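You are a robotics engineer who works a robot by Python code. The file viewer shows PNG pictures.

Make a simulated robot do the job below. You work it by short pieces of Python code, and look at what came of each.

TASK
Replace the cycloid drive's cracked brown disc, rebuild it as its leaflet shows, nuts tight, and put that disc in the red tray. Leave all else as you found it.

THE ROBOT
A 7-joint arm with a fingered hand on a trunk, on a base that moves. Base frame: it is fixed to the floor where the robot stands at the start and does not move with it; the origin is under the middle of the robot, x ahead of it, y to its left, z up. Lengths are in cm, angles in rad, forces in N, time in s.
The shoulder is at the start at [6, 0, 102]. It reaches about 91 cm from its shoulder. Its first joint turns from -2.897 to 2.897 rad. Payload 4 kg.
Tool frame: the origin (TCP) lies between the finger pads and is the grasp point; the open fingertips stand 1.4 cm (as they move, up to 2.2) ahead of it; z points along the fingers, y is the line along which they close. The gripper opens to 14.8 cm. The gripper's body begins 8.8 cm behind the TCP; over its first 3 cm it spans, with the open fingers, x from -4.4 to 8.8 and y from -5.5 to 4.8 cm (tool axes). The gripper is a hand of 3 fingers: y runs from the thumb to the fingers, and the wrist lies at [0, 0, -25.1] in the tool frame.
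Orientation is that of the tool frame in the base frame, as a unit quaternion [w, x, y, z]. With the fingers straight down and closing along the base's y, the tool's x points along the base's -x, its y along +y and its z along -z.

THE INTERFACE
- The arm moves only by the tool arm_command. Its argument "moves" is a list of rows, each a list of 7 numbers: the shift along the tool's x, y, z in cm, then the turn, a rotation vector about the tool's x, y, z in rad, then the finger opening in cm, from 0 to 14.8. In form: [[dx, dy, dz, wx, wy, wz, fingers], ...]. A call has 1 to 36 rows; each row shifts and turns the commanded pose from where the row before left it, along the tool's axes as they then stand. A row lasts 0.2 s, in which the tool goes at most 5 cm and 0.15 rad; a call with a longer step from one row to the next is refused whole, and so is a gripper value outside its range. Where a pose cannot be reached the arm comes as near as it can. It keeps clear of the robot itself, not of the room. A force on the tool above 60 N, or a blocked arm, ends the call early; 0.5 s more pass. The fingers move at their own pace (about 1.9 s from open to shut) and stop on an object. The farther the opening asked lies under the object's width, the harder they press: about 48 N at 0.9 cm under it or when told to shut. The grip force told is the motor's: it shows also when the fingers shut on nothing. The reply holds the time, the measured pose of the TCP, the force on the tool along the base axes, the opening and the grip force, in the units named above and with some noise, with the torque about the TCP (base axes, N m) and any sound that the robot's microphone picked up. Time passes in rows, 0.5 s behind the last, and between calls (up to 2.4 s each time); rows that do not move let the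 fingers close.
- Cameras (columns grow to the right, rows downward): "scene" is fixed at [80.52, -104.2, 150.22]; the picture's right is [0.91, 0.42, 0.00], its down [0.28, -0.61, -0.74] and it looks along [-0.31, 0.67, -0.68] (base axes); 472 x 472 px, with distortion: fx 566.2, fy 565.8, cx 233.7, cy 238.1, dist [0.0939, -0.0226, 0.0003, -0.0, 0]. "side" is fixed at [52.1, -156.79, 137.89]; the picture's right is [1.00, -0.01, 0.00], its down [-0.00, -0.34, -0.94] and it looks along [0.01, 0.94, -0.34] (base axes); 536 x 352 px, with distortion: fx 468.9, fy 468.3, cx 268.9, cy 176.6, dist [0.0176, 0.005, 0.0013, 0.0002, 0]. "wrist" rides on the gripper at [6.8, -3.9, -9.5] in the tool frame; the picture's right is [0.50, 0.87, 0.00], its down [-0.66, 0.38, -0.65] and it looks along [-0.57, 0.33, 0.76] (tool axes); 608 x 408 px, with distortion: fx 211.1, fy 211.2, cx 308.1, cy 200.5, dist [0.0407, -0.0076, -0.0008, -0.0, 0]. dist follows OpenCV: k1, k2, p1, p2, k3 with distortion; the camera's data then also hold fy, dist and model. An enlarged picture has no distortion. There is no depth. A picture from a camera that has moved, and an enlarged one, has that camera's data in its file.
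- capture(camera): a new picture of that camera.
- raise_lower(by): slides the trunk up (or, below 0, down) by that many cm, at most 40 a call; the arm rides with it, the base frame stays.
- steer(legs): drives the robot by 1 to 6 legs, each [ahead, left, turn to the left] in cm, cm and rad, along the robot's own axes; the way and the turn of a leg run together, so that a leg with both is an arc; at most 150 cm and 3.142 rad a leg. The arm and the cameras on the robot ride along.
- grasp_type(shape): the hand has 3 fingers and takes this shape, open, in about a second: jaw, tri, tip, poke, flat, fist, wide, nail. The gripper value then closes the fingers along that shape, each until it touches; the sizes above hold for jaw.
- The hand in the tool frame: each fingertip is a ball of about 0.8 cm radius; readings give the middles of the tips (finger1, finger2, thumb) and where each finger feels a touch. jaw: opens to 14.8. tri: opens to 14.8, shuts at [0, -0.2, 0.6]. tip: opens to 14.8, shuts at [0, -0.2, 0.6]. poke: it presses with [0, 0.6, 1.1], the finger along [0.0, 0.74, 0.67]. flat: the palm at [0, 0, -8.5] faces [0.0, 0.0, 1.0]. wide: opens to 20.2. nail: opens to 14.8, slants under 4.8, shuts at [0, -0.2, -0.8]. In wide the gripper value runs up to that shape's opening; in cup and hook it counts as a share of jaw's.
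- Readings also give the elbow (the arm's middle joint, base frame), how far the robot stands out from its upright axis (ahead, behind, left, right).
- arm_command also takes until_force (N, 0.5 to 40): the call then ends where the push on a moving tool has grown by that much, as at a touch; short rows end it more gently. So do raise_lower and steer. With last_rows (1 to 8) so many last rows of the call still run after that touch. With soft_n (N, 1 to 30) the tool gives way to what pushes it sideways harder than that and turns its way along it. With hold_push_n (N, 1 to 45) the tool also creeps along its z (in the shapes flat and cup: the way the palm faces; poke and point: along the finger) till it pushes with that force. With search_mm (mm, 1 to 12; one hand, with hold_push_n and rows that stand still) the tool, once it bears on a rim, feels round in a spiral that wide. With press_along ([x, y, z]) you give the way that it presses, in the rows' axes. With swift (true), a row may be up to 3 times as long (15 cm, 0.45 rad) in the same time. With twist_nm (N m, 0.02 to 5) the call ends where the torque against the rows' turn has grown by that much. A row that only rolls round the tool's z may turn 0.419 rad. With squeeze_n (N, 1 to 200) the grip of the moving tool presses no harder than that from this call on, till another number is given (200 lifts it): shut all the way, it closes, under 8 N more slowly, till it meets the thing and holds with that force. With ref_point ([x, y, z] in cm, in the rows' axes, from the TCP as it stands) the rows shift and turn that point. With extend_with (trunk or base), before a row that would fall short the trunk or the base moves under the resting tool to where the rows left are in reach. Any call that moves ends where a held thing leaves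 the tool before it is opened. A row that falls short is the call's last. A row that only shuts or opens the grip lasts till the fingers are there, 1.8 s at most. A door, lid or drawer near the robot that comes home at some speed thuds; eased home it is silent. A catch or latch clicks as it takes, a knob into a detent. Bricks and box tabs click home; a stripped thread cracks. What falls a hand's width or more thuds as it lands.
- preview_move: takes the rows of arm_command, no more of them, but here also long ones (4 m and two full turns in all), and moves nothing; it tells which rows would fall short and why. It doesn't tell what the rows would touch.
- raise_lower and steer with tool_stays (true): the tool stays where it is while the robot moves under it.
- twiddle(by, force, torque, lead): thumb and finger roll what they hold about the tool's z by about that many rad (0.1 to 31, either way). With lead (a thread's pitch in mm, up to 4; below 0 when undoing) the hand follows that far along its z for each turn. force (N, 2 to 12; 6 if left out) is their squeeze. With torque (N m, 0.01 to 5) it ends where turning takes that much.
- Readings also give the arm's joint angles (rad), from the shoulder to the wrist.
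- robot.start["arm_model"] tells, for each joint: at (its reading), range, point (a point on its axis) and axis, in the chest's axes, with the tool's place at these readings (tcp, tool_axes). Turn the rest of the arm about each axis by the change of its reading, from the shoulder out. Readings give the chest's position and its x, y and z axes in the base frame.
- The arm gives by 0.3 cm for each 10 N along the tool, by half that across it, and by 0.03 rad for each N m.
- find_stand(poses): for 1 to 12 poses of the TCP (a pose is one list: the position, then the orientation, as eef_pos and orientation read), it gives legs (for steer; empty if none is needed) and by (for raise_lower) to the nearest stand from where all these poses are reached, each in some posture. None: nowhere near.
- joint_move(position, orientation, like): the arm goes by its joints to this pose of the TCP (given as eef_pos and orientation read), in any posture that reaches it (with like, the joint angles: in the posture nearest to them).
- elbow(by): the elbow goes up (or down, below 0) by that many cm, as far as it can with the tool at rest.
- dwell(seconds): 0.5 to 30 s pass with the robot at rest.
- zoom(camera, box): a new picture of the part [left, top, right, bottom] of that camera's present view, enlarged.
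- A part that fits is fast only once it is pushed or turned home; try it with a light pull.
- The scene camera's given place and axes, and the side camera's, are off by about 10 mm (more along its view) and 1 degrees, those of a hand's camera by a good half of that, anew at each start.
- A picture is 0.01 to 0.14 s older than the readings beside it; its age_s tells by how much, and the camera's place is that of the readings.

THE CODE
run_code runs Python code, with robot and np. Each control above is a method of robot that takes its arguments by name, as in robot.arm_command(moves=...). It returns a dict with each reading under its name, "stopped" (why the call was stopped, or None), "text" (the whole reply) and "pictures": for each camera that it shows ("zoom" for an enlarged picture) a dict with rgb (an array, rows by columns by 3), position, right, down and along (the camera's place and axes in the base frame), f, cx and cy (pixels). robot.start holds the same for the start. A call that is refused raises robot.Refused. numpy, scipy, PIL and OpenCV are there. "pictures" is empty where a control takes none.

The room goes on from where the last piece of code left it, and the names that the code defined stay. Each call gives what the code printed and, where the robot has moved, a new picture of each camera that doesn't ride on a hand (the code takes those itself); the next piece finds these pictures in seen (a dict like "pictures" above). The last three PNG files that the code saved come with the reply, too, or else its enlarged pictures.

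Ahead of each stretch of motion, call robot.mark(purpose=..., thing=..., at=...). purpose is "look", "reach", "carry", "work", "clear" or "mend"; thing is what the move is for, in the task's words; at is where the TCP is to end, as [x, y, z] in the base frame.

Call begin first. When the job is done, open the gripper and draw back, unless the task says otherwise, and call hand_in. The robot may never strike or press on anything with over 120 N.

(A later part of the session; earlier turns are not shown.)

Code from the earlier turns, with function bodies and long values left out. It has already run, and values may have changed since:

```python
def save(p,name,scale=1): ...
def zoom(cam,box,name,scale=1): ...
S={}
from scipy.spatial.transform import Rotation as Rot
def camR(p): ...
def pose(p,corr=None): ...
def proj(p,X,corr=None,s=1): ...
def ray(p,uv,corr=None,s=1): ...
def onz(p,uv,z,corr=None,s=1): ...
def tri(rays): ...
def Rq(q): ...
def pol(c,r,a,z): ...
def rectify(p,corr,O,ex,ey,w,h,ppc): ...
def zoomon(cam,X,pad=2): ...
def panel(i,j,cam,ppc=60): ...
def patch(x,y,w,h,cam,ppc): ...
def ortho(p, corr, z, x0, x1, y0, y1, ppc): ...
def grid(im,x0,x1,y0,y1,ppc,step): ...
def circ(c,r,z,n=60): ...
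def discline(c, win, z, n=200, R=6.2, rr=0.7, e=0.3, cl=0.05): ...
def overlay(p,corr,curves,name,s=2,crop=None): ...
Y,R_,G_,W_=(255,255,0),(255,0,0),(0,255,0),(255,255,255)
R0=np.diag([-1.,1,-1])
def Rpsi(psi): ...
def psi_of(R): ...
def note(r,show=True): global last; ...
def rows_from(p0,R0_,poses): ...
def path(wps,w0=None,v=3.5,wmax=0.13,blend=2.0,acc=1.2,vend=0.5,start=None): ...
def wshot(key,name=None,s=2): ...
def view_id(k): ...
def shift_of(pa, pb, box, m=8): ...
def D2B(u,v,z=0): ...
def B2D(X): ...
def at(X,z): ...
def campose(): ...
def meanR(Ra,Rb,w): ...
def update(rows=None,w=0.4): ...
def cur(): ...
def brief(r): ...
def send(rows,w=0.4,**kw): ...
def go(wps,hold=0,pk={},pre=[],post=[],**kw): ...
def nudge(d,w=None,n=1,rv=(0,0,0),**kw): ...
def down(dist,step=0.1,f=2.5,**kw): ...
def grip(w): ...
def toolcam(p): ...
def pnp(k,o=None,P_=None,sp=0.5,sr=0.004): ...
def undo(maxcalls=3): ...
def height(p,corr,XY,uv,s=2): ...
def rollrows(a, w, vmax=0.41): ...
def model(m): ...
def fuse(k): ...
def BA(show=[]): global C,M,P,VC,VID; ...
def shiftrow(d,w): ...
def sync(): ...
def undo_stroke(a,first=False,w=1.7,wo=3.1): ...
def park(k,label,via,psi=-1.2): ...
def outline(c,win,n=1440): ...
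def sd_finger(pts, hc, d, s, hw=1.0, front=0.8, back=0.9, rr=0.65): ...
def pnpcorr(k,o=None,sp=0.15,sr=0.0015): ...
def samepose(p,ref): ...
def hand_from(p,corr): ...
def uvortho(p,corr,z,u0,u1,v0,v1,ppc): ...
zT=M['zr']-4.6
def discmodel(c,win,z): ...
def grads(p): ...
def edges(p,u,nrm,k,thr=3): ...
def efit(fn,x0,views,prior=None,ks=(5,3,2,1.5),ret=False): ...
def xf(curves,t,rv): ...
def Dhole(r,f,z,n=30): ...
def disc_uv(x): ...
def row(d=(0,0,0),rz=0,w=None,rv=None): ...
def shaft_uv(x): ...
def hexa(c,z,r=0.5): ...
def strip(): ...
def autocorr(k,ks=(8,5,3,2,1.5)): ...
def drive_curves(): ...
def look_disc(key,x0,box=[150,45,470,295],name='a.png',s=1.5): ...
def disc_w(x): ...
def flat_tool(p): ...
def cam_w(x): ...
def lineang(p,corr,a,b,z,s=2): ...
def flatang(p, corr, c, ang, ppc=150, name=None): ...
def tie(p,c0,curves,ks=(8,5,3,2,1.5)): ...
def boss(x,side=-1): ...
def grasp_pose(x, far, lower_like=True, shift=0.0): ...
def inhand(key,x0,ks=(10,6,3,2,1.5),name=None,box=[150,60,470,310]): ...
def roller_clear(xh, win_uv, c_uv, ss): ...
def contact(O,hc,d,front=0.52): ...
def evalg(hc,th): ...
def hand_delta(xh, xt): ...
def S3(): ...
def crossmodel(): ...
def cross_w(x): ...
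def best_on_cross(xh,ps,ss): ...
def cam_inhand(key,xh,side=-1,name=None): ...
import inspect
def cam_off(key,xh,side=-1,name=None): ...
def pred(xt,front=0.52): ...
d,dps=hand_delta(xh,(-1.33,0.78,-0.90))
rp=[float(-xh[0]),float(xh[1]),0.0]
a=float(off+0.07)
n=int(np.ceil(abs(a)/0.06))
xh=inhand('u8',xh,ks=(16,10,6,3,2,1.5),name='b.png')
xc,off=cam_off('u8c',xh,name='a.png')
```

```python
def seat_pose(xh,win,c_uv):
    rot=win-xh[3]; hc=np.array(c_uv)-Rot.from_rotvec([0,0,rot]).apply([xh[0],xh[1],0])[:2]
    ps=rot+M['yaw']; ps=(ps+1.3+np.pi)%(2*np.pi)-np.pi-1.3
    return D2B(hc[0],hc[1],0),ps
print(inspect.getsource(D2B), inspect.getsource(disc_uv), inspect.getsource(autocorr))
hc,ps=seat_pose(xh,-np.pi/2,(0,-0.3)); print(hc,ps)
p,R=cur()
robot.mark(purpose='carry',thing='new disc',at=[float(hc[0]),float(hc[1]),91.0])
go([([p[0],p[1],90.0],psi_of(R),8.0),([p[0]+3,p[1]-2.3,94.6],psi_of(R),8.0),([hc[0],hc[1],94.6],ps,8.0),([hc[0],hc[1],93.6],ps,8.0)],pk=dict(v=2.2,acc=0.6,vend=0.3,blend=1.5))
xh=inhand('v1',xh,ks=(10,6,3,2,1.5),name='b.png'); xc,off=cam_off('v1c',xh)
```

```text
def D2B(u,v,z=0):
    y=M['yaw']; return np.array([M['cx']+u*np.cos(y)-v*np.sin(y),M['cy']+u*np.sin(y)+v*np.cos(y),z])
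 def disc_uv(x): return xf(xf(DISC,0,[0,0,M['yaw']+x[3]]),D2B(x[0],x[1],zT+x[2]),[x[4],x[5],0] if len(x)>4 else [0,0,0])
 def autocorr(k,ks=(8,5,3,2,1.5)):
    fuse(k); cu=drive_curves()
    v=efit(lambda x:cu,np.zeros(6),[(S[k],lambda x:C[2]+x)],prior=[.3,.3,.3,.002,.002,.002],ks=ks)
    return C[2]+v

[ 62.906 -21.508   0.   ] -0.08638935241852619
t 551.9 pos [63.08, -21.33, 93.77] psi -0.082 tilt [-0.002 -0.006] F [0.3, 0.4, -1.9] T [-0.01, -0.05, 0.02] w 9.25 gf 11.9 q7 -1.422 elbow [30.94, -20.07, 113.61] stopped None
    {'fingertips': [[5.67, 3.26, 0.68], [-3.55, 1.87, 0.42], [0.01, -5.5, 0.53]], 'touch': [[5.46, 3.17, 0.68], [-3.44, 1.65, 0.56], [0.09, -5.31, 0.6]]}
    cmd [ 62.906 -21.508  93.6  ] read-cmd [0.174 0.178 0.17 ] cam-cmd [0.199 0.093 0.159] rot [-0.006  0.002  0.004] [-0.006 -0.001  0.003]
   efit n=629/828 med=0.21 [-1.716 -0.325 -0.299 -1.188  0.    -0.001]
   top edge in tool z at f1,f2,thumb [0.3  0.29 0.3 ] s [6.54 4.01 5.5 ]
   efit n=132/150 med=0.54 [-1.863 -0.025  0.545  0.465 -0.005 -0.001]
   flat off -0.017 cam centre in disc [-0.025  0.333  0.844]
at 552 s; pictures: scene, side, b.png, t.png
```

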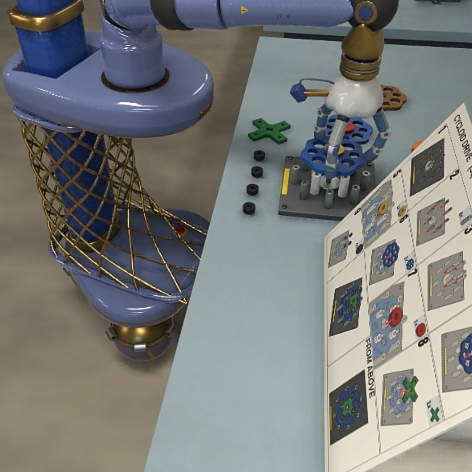

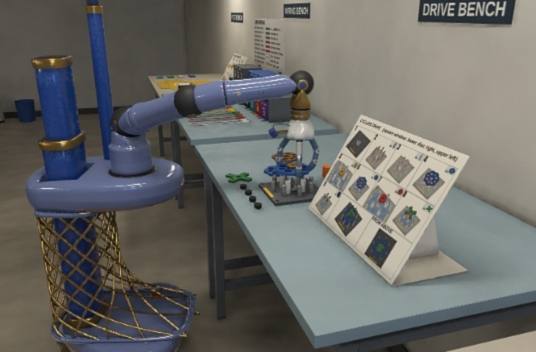

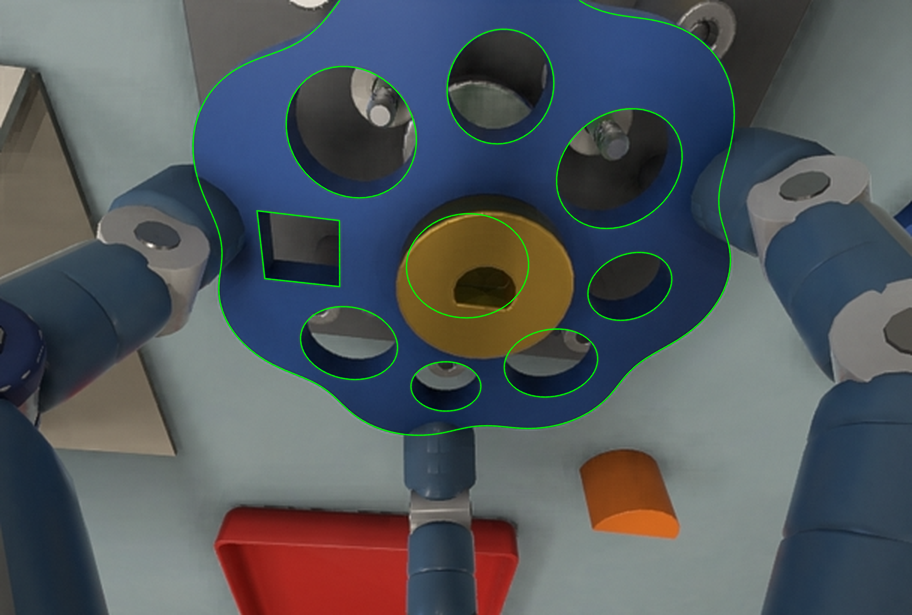

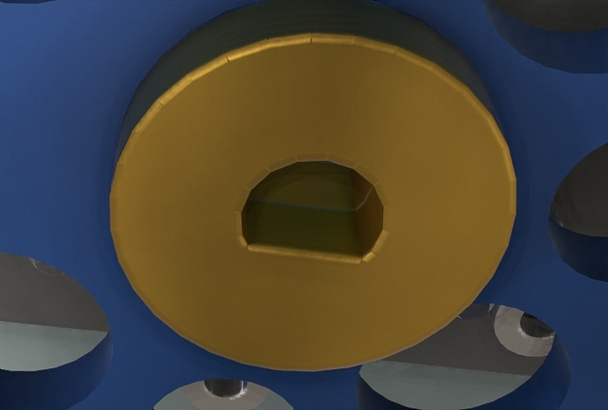

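```python
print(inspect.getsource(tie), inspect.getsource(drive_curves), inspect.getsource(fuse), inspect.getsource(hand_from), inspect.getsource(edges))
u=proj(seen['scene'],D2B(0,0,zT+5)[None],C[0])[0]; print(u); BSC=[int(u[0]-42),int(u[1]-42),int(u[0]+42),int(u[1]+42)]
u=proj(seen['side'],D2B(0,0,zT+5)[None],C[1])[0]; print(u); BSD=[int(u[0]-42),int(u[1]-28),int(u[0]+42),int(u[1]+28)]
S['v1s']=zoom('scene',BSC,'a.png',1.5); S['v1d']=zoom('side',BSD,'b.png',1.5); S['v1w']=zoom('wrist',[150,10,470,230],'c.png',1.5)
```

```text
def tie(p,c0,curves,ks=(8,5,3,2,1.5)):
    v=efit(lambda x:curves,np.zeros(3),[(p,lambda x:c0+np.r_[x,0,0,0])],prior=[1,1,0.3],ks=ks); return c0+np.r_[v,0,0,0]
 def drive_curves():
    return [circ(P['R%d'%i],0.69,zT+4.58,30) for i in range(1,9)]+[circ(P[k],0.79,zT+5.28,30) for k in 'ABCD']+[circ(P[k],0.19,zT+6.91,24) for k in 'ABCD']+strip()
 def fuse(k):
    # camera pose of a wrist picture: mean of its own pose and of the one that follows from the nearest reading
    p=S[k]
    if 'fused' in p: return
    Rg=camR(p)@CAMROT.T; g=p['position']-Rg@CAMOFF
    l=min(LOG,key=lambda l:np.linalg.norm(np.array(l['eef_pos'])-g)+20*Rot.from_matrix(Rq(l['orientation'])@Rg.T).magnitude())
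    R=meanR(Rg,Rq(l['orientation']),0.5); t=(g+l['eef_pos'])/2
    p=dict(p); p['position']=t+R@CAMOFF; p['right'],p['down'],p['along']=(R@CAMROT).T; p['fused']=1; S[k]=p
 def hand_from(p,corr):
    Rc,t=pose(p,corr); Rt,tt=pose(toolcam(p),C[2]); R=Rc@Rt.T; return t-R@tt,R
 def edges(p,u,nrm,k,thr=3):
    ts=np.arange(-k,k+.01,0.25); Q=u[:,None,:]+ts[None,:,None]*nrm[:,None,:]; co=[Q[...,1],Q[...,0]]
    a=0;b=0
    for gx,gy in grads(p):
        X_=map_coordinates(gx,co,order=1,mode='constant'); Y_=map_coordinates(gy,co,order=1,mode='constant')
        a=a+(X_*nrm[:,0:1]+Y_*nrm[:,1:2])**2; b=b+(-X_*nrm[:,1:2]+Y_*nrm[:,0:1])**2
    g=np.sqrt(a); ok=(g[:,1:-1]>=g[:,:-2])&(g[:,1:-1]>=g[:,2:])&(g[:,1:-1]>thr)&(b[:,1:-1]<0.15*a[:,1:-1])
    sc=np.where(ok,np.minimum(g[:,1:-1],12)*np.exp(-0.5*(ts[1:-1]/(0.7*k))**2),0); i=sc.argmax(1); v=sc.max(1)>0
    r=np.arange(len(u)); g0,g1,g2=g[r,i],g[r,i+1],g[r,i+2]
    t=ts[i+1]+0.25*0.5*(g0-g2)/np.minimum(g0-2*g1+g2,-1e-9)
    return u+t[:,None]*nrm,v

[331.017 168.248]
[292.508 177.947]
at 552 s; pictures: a.png, b.png, c.png
```

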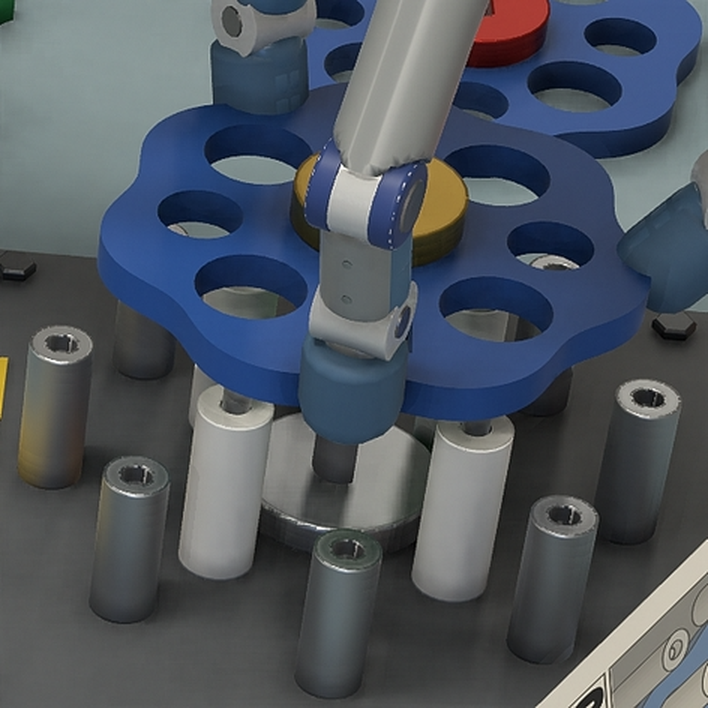

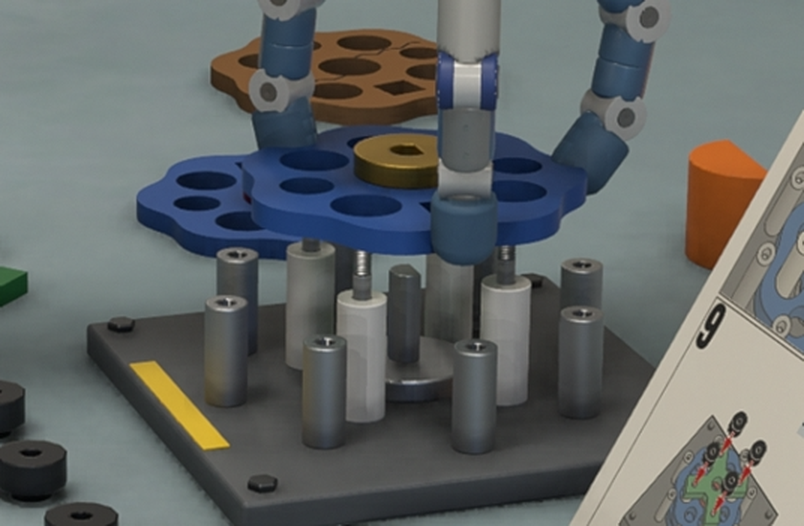

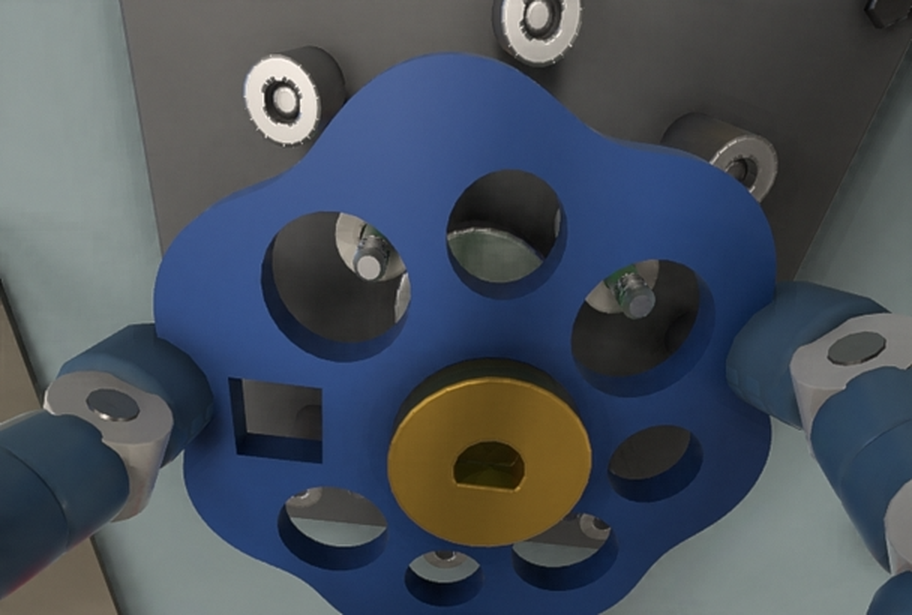

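```python
from matplotlib.path import Path as MP
```

```text
Traceback (most recent call last):
  File "code112", line 1, in <module>
    from matplotlib.path import Path as MP
ModuleNotFoundError: No module named 'matplotlib'
at 552 s; pictures: none, as the robot has not moved
```

```python
import cv2
def inpoly(poly,pts):
    c=np.ascontiguousarray(poly[:,:2],dtype=np.float32); return np.array([cv2.pointPolygonTest(c,(float(q[0]),float(q[1])),True) for q in pts])
def visible(p,corr,X,xd,th=0.82,mg=0.06):
    # points X not hidden by the disc (pose xd in drive uv) or by its cam
    Rc,t=pose(p,corr); cu=disc_uv(xd); ztop=zT+xd[2]; vis=np.ones(len(X),bool)
    for z in (ztop,ztop-th/2,ztop-th):
        k=(z-t[2])/(X[:,2]-t[2]); Q=t+(X-t)*k[:,None]
        solid=inpoly(cu[0],Q)>-mg
        for h in cu[2:]: solid&=inpoly(h,Q)<mg
        vis&=~(solid&(k<1))
    cc=D2B(xd[0]-0.3*np.cos(xd[3]),xd[1]-0.3*np.sin(xd[3]),0)
    for z in (ztop+0.85,ztop+0.4,ztop):
        k=(z-t[2])/(X[:,2]-t[2]); Q=t+(X-t)*k[:,None]; vis&=~((np.linalg.norm(Q[:,:2]-cc[:2],axis=1)<1.85)&(k<1))
    return vis
def vis_curves(p,corr,curves,xd):
    out=[]; h,w=p['rgb'].shape[:2]
    for c in curves:
        v=visible(p,corr,c,xd); u=proj(p,c,corr); v&=(u[:,0]>3)&(u[:,0]<w-3)&(u[:,1]>3)&(u[:,1]<h-3)
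        i=0
        while i<len(c):
            if v[i]:
                j=i
                while j<len(c) and v[j]: j+=1
                if j-i>=4: out.append(c[i:j])
                i=j
            else: i+=1
    return out
def hand2uv(xh,t,R):
    Rf=R@R0.T; c=t+Rf@np.array(xh[:3]); Rd=Rf@Rot.from_rotvec([xh[4],xh[5],0]).as_matrix()@Rot.from_rotvec([0,0,xh[3]]).as_matrix()
    uv=B2D(c); n=Rd[:,2]; return np.array([uv[0],uv[1],c[2]-zT,(np.arctan2(Rd[1,0],Rd[0,0])-M['yaw']+np.pi)%(2*np.pi)-np.pi,-n[1],n[0]])
def over_seat(key,xh,xc=None,box=[150,10,470,230],name='a.png',new=True):
    if new: S[key]=zoom('wrist',box,'t.png')
    fuse(key); p=S[key]; cor=C[2].copy()
    for it in range(2):
        t,R=hand_from(p,cor); xd=hand2uv(xh,t,R); cu=vis_curves(p,cor,drive_curves(),xd)
        v=efit(lambda x:cu,cor-C[2],[(p,lambda x:C[2]+x)],prior=[.3,.3,.3,.002,.002,.002],ks=(10,6,3,2,1.5) if it==0 else (3,2,1.5)); cor=C[2]+v
    t,R=hand_from(p,cor); xd=hand2uv(xh,t,R); print('   hand',t,'psi %.3f'%psi_of(R),'disc uv',xd)
    if xc is not None:
        Rf=R@R0.T; cb=np.array(xc[:3])+Rot.from_rotvec([xh[4],xh[5],0]).apply([0,0,-1.65]); print('   cam hole bottom uv',B2D(t+Rf@cb),'z',(t+Rf@cb)[2]-zT)
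    overlay(p,cor,[(c_,R_) for c_ in cu]+[(c_,G_) for c_ in disc_uv(xd)],name,1.5); return xd,t,R
def fixed_disc(key,xd,name=None,new=True):
    if new: S[key+'s']=zoom('scene',BSC,'t.png'); S[key+'d']=zoom('side',BSD,'t.png')
    vs=[]
    for k,c in ((key+'s',C[0]),(key+'d',C[1])): vs.append((S[k],tie(S[k],c,vis_curves(S[k],c,drive_curves(),xd),ks=(4,3,2,1.5))))
    x=efit(lambda x:disc_uv(x)[:1]+disc_uv(x)[2:],xd,vs,prior=[1,1,1,0.1,0.003,0.003],ks=(6,4,3,2,1.5))
    if name: overlay(vs[0][0],vs[0][1],[(c_,G_) for c_ in disc_uv(x)]+[(c_,R_) for c_ in drive_curves()],name,1.5)
    return x
xd,t,R=over_seat('v1w',xh,xc,new=False); xf_=fixed_disc('v1',xd,'b.png',new=False)
```

```text
efit n=116/156 med=0.38 [ 0.012 -0.187 -0.005  0.    -0.002  0.   ]
   efit n=127/174 med=0.37 [ 0.013 -0.192  0.001  0.    -0.002  0.   ]
   hand [ 62.963 -21.445  93.637] psi -0.084 disc uv [-0.053 -0.337  8.401 -1.571 -0.007 -0.001]
   cam hole bottom uv [-0.078 -0.01 ] z 7.592775151596371
   efit n=144/184 med=0.41 [ 0.068 -0.042  0.382]
   efit n=240/332 med=0.45 [ 0.007  0.031 -0.034]
   efit n=1084/1536 med=0.21 [-0.033 -0.324  8.413 -1.571 -0.006 -0.001]
at 552 s; pictures: a.png, b.png
```

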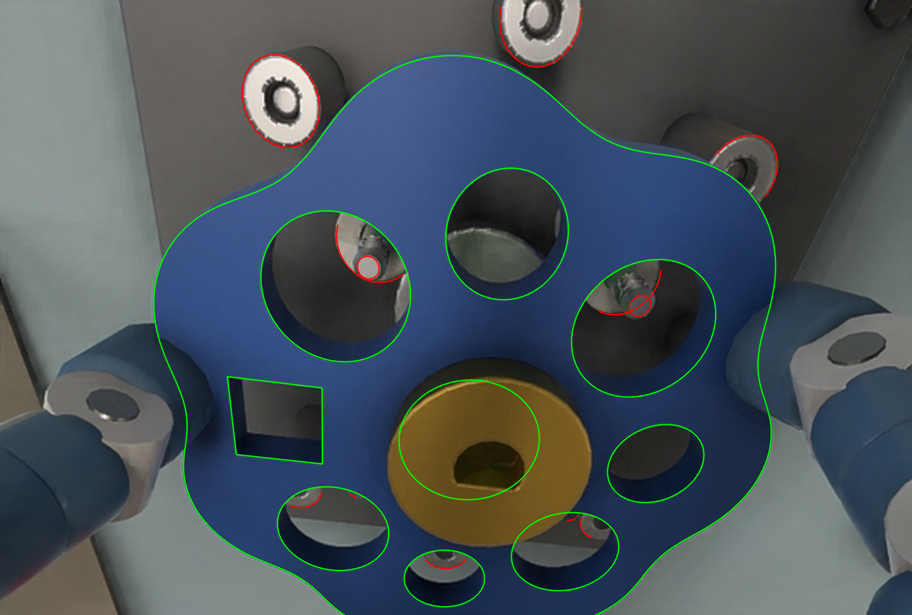

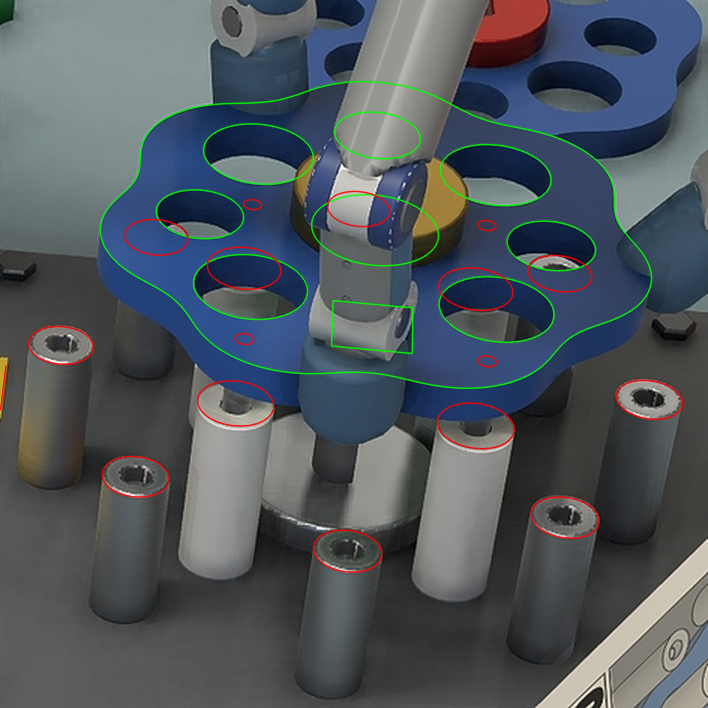

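```python
def uvd(du,dv,dz=0): return D2B(du,dv,dz)-D2B(0,0,0)
robot.mark(purpose='work',thing='new disc',at=[63.0,-21.4,91.0])
d=uvd(0.05,0.05,-2.0)
rows=[]
for f_ in (0.15,0.25,0.25,0.2,0.1,0.05): rows+=row(d*f_,rv=np.array([0.006,0.001,0])*f_)
send(rows,until_force=4)
xh=inhand('v2',xh,ks=(6,3,2,1.5)); xc,off=cam_off('v2c',xh)
xd,t,R=over_seat('v2w',xh,xc); xf_=fixed_disc('v2',xd,'b.png')
```

```text
t 553.4 pos [62.9, -21.25, 91.77] psi -0.082 tilt [-0.004  0.   ] F [0.1, -0.2, -2.4] T [0.0, 0.02, 0.01] w 9.25 gf 12.2 q7 -1.403 elbow [30.65, -20.59, 112.55] stopped None
    {'fingertips': [[5.61, 3.14, 0.72], [-3.64, 1.73, 0.49], [0.01, -5.5, 0.53]], 'touch': [[5.5, 3.08, 0.77], [-3.34, 1.59, 0.53], [0.08, -5.44, 0.59]]}
    cmd [ 63.013 -21.386  91.666] read-cmd [-0.113  0.136  0.104] cam-cmd [-0.009 -0.102  0.025] rot [-0.003  0.003  0.003] [-0.004  0.001  0.003]
   efit n=633/828 med=0.24 [-1.693 -0.381 -0.288 -1.191 -0.001 -0.002]
   top edge in tool z at f1,f2,thumb [0.3  0.28 0.28] s [6.43 4.03 5.5 ]
   efit n=125/150 med=0.47 [-1.838 -0.081  0.556  0.421 -0.006 -0.001]
   flat off -0.019 cam centre in disc [-0.024  0.332  0.844]
   efit n=152/258 med=0.40 [ 0.036 -0.116  0.135 -0.003  0.002  0.005]
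   efit n=153/261 med=0.38 [ 0.034 -0.12   0.133 -0.003  0.002  0.005]
   hand [ 62.944 -21.303  91.572] psi -0.084 disc uv [-0.029 -0.253  6.348 -1.574  0.004  0.001]
   cam hole bottom uv [-0.051  0.082] z 5.544018800328914
   efit n=188/272 med=0.50 [ 0.124 -0.071  0.774]
   efit n=197/322 med=0.37 [0.007 0.055 0.079]
   efit n=1041/1536 med=0.30 [-0.01  -0.21   6.354 -1.574 -0.002 -0.001]
at 553 s; pictures: scene, side, a.png, t.png, b.png
```

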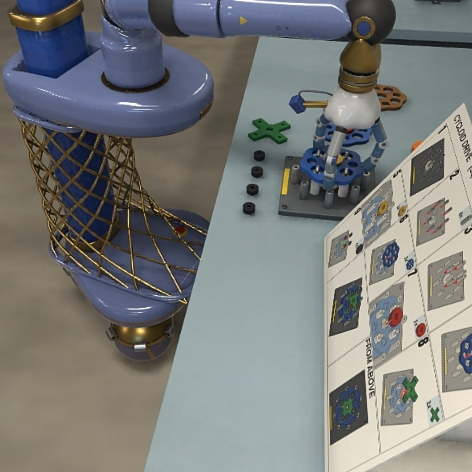

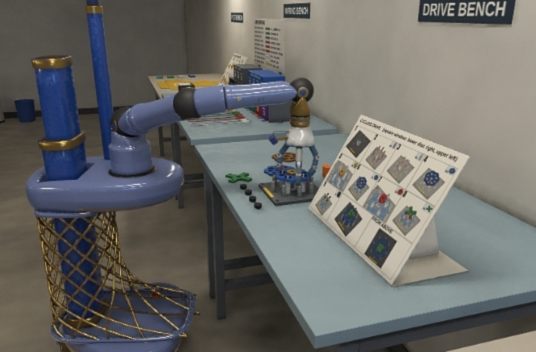

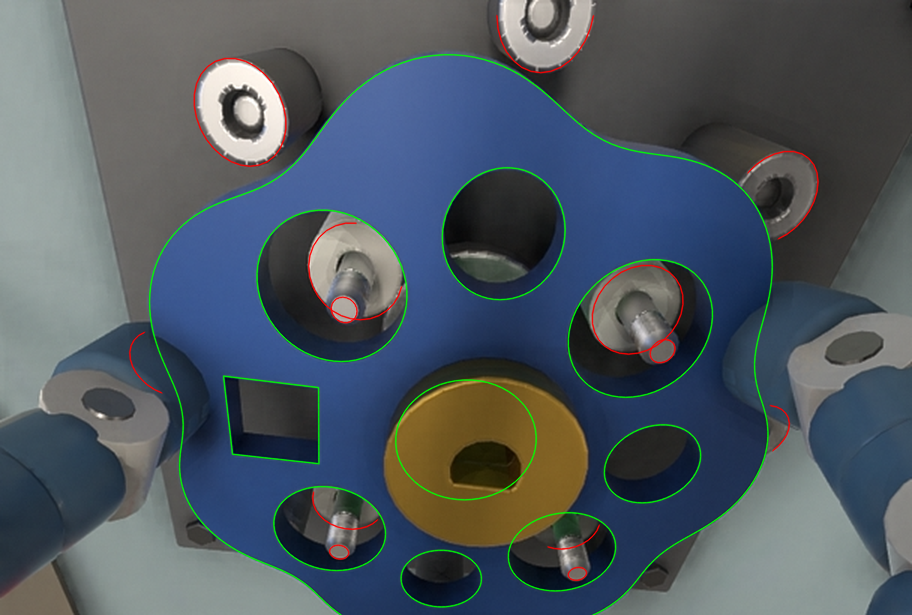

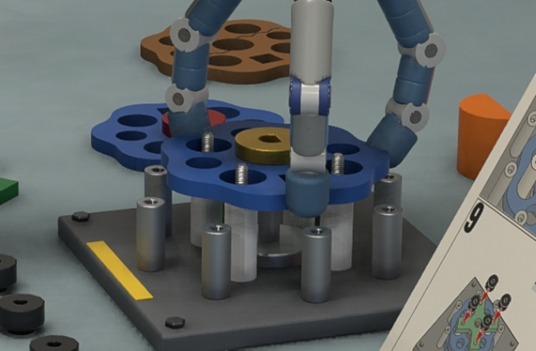

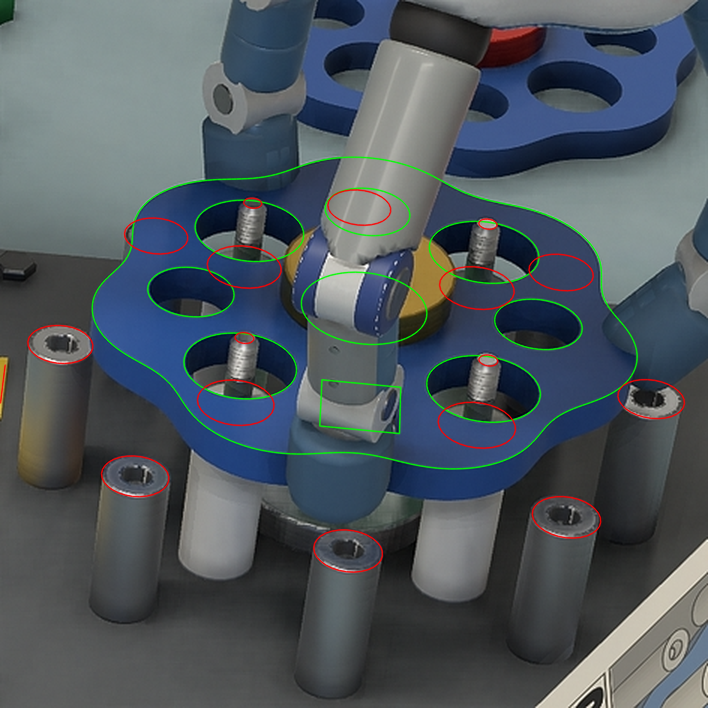

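```python
send(row(uvd(0.03,-0.06,-0.1))+row(uvd(0.0,-0.02,-0.12))+row(uvd(0,0,-0.12)),until_force=3)
xh=inhand('v3',xh,ks=(6,3,2,1.5)); xc,off=cam_off('v3c',xh)
xd,t,R=over_seat('v3w',xh,xc); xf_=fixed_disc('v3',xd,'b.png')
```

```text
t 554.3 pos [62.93, -21.4, 91.29] psi -0.082 tilt [-0.004  0.   ] F [-0.5, 0.1, -1.9] T [-0.02, -0.06, 0.04] w 9.25 gf 12.0 q7 -1.408 elbow [30.78, -20.73, 112.69] stopped None
    {'fingertips': [[5.61, 3.14, 0.72], [-3.64, 1.73, 0.49], [0.01, -5.5, 0.53]], 'touch': [[5.49, 3.07, 0.66], [-3.45, 1.55, 0.46], [0.08, -5.31, 0.6]]}
    cmd [ 63.04  -21.447  91.352] read-cmd [-0.11   0.047 -0.062] cam-cmd [ 0.056 -0.07   0.001] rot [-0.002  0.002  0.002] [-0.003  0.002  0.   ]
   efit n=637/828 med=0.24 [-1.686 -0.373 -0.29  -1.191 -0.002 -0.   ]
   top edge in tool z at f1,f2,thumb [0.3  0.29 0.28] s [6.43 4.03 5.5 ]
   efit n=119/150 med=0.52 [-1.824 -0.07   0.548  0.406 -0.002  0.002]
   flat off -0.019 cam centre in disc [-0.016  0.333  0.838]
   efit n=173/277 med=0.39 [-0.029  0.005  0.079 -0.001  0.004  0.005]
   efit n=173/278 med=0.40 [-0.031  0.001  0.08  -0.001  0.004  0.005]
   hand [ 63.061 -21.418  91.267] psi -0.084 disc uv [ 0.058 -0.391  6.047 -1.574  0.004  0.006]
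   cam hole bottom uv [ 0.039 -0.056] z 5.237565807098349
   efit n=206/295 med=0.53 [ 0.119 -0.06   0.711]
   efit n=203/313 med=0.39 [0.013 0.06  0.162]
   efit n=1048/1536 med=0.28 [ 0.072 -0.356  6.055 -1.575 -0.002  0.002]
at 554 s; pictures: scene, side, a.png, t.png, b.png
```

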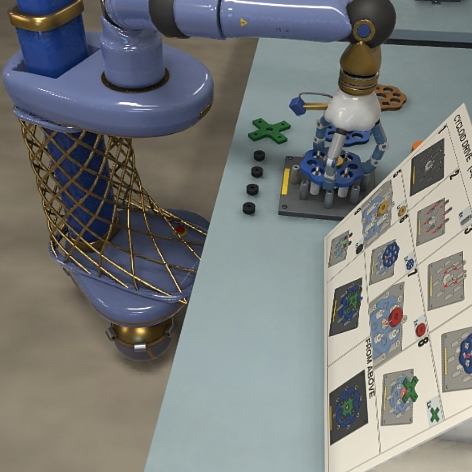

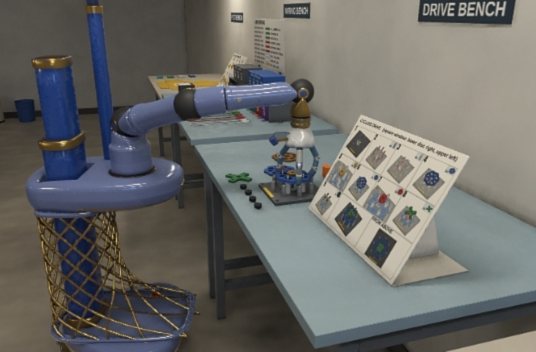

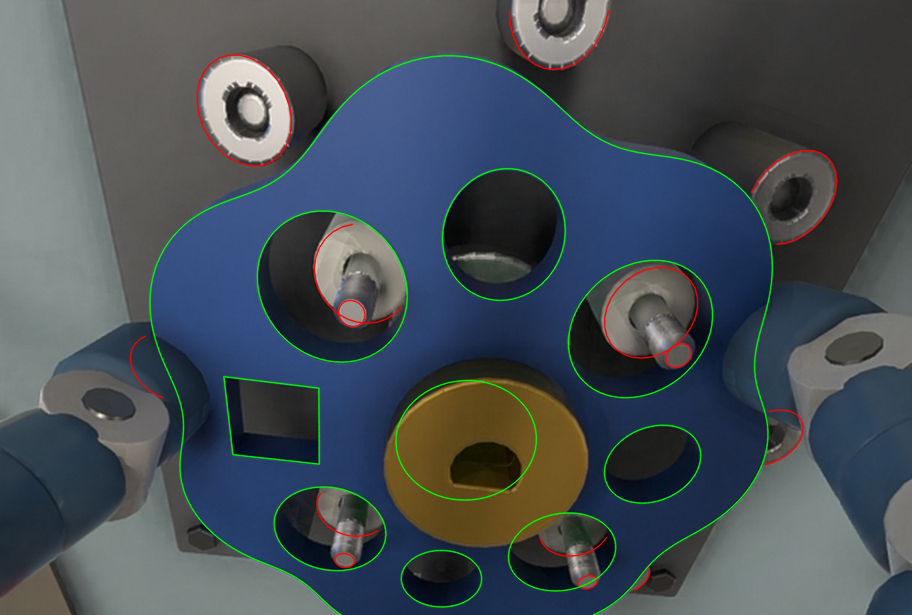

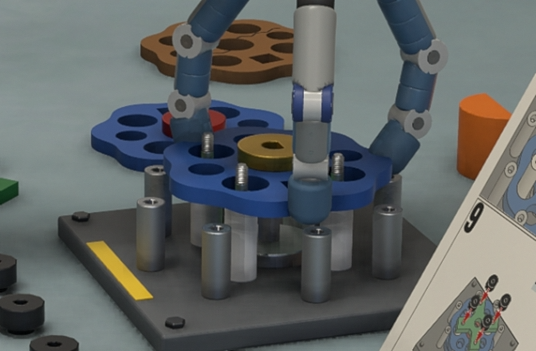

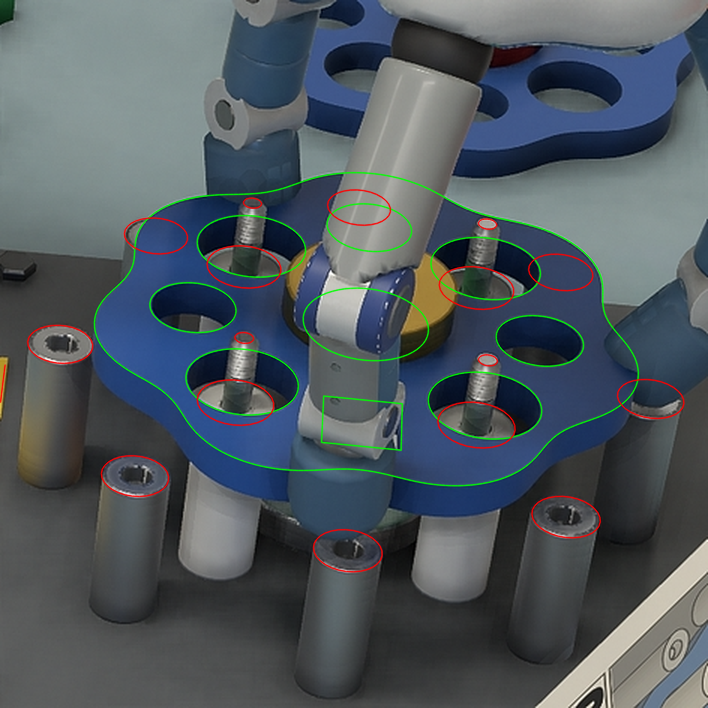

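```python
send(row(uvd(-0.035,0.045,0))+row(uvd(0.0,0,-0.08))*5,until_force=2.5)
xh=inhand('v4',xh,ks=(6,3,2,1.5)); xc,off=cam_off('v4c',xh,name='c.png')
xd,t,R=over_seat('v4w',xh,xc); xf_=fixed_disc('v4',xd,'b.png')
```

```text
t 555.9 pos [62.99, -21.39, 91.39] psi -0.082 tilt [-0.004  0.   ] F [-0.6, -0.3, -0.8] T [-0.01, -0.03, 0.01] w 9.25 gf 11.9 q7 -1.405 elbow [30.57, -20.97, 112.47] stopped stopped in row 5: the force on the tool changed by as much as was asked; the commanded pose now lies on the row's line, as far along as the tool got
    {'fingertips': [[5.61, 3.14, 0.72], [-3.64, 1.73, 0.49], [0.01, -5.5, 0.53]], 'touch': [[5.47, 2.98, 0.69], [-3.44, 1.61, 0.48], [0.09, -5.5, 0.6]]}
    cam tcp [ 63.092 -21.533  91.345]
   efit n=646/828 med=0.24 [-1.689 -0.376 -0.276 -1.191 -0.001 -0.003]
   top edge in tool z at f1,f2,thumb [0.29 0.26 0.27] s [6.43 4.03 5.5 ]
   efit n=120/150 med=0.58 [-1.833 -0.076  0.571  0.41  -0.001  0.001]
   flat off -0.015 cam centre in disc [-0.022  0.331  0.847]
   efit n=150/260 med=0.34 [ 0.053 -0.135  0.113  0.     0.002  0.004]
   efit n=161/282 med=0.35 [ 0.052 -0.135  0.115  0.     0.002  0.004]
   hand [ 62.982 -21.405  91.191] psi -0.085 disc uv [-0.018 -0.356  5.984 -1.575  0.003  0.002]
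   cam hole bottom uv [-0.037 -0.024] z 5.18248344588504
   efit n=212/297 med=0.50 [ 0.106 -0.056  0.631]
   efit n=215/328 med=0.36 [0.003 0.056 0.077]
   efit n=1052/1536 med=0.27 [-0.    -0.291  5.974 -1.574 -0.001 -0.   ]
at 556 s; pictures: scene, side, a.png, t.png, b.png
```

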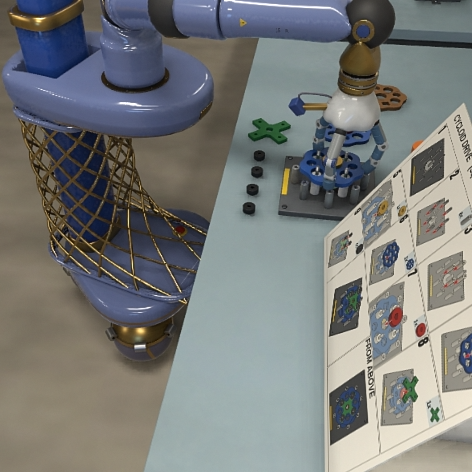

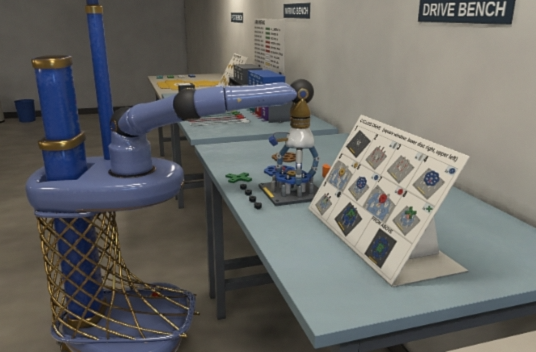

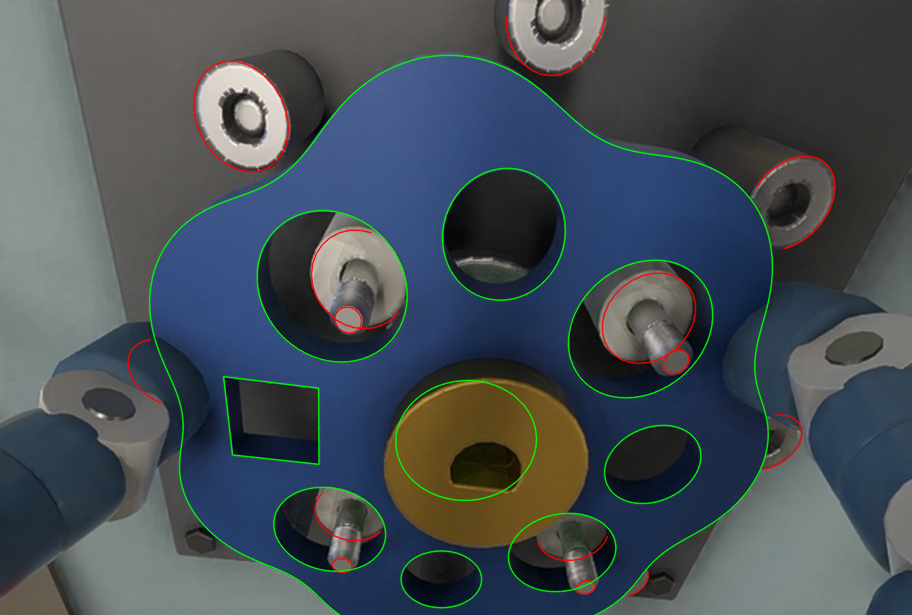

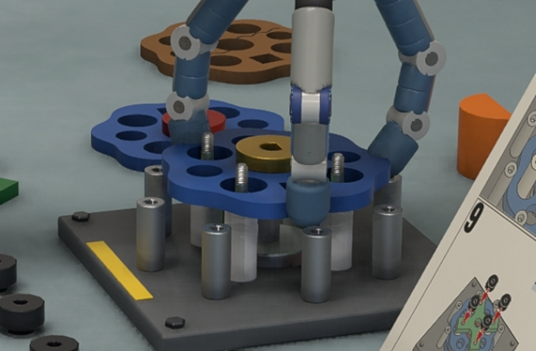

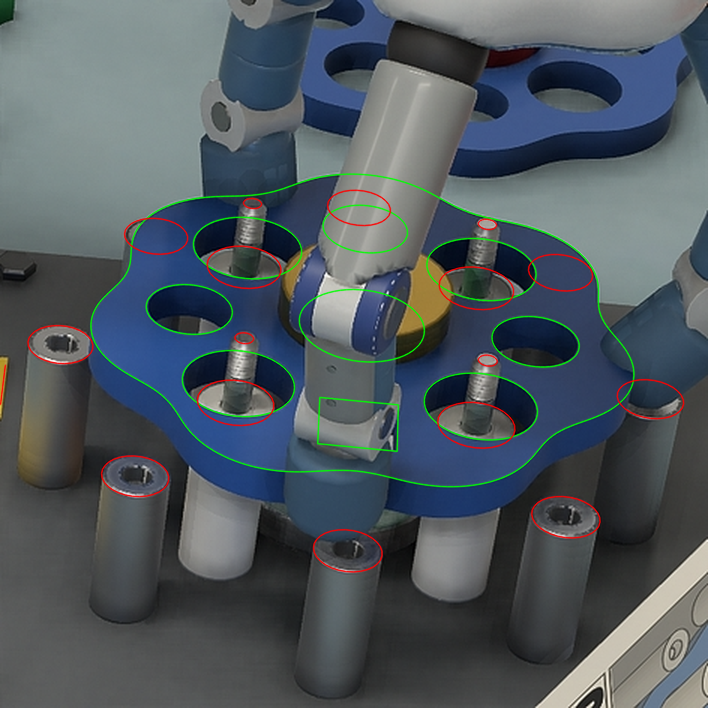

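```python
send(row(uvd(0.0,0,-0.07))*3+row()*3)
xh=inhand('v5',xh,ks=(6,3,2,1.5)); xc,off=cam_off('v5c',xh,name='c.png')
xd,t,R=over_seat('v5w',xh,xc); xf_=fixed_disc('v5',xd,'b.png')
```

```text
t 557.1 pos [63.04, -21.46, 91.21] psi -0.082 tilt [-0.004  0.   ] F [-0.22, 0.29, 2.52] T [-0.01, -0.07, 0.0] w 9.3 gf 11.6 q7 -1.403 elbow [30.86, -20.32, 112.36] stopped None
    {'fingertips': [[5.61, 3.14, 0.72], [-3.57, 1.7, 0.41], [0.01, -5.5, 0.53]], 'touch': [[5.53, 2.97, 0.73], [-3.42, 1.53, 0.42], [0.15, -5.41, 0.6]]}
    cmd [ 63.041 -21.461  91.158] read-cmd [-0.001  0.001  0.052] cam-cmd [-0.072 -0.097  0.011] rot [-0.     0.001  0.001] [-0.001 -0.002 -0.001]
   efit n=640/828 med=0.24 [-1.699 -0.398 -0.222 -1.193  0.01  -0.021]
   top edge in tool z at f1,f2,thumb [0.25 0.06 0.24] s [6.43 3.95 5.5 ]
   efit n=128/150 med=0.52 [-1.851 -0.101  0.616  0.404  0.006 -0.02 ]
   flat off -0.018 cam centre in disc [-0.033  0.332  0.838]
   efit n=157/268 med=0.38 [ 0.097 -0.05   0.09  -0.001  0.     0.004]
   efit n=162/283 med=0.38 [ 0.093 -0.053  0.091 -0.001  0.001  0.004]
   hand [ 62.986 -21.404  91.094] psi -0.085 disc uv [-0.03  -0.374  5.938 -1.577  0.011 -0.019]
   cam hole bottom uv [-0.024 -0.037] z 5.127775980855887
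   efit n=210/300 med=0.50 [ 0.111 -0.061  0.669]
   efit n=205/332 med=0.35 [0.012 0.06  0.18 ]
   efit n=1031/1536 med=0.24 [-0.001 -0.291  5.909 -1.576  0.007 -0.021]
at 557 s; pictures: scene, side, a.png, t.png, b.png
```

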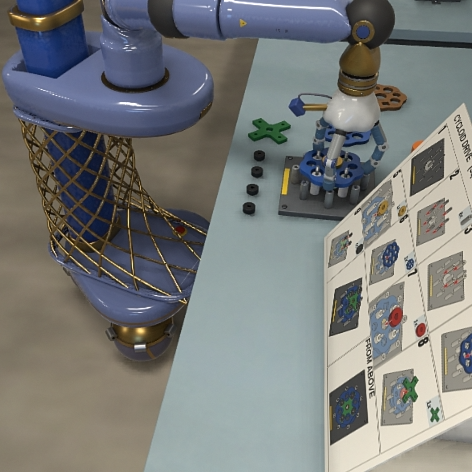

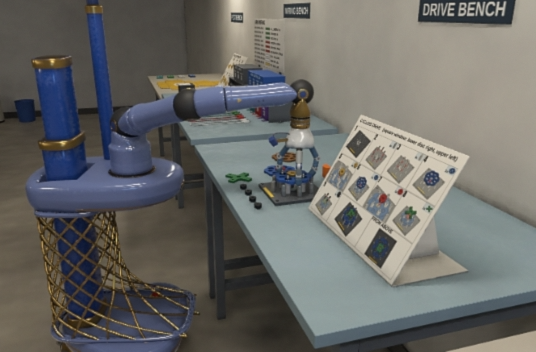

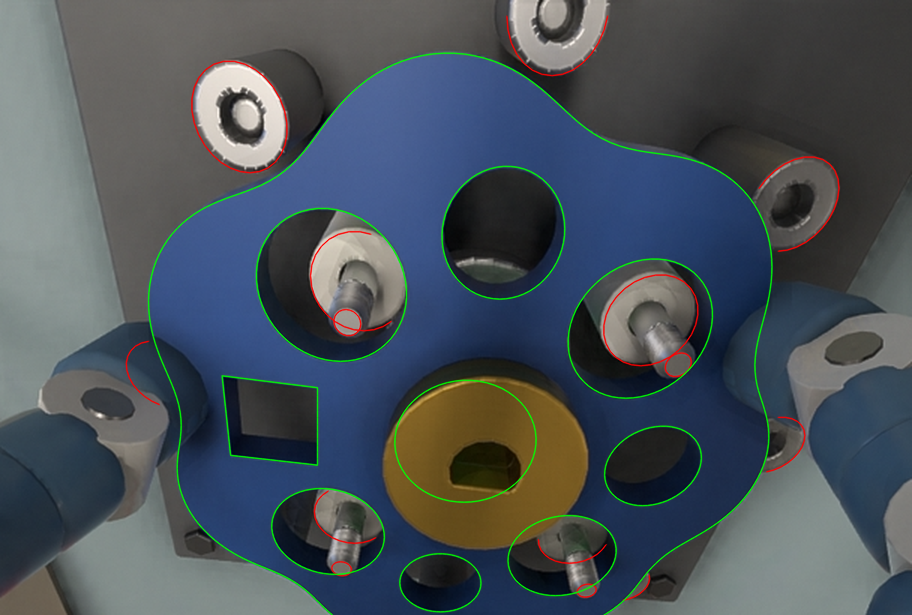

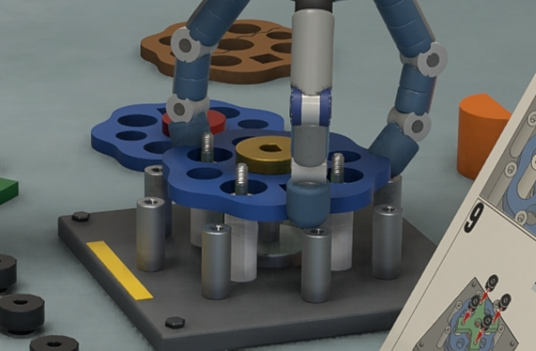

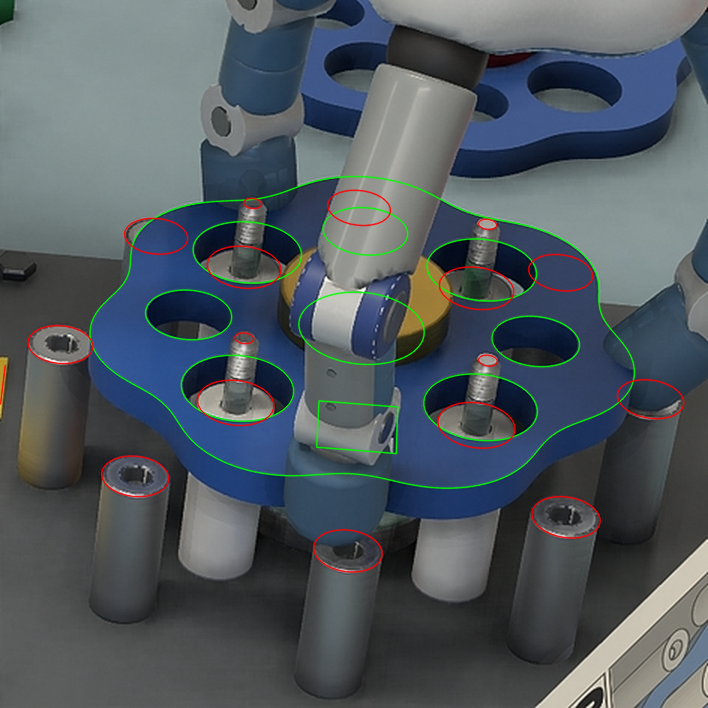

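```python
S['z1']=zoom('scene',[308,158,358,198],'a.png',2); S['z2']=zoom('side',[276,164,322,194],'b.png',1.8); S['z3']=zoom('wrist',[230,70,420,230],'c.png',1.8)
```

```text
at 557 s; pictures: a.png, b.png, c.png
```

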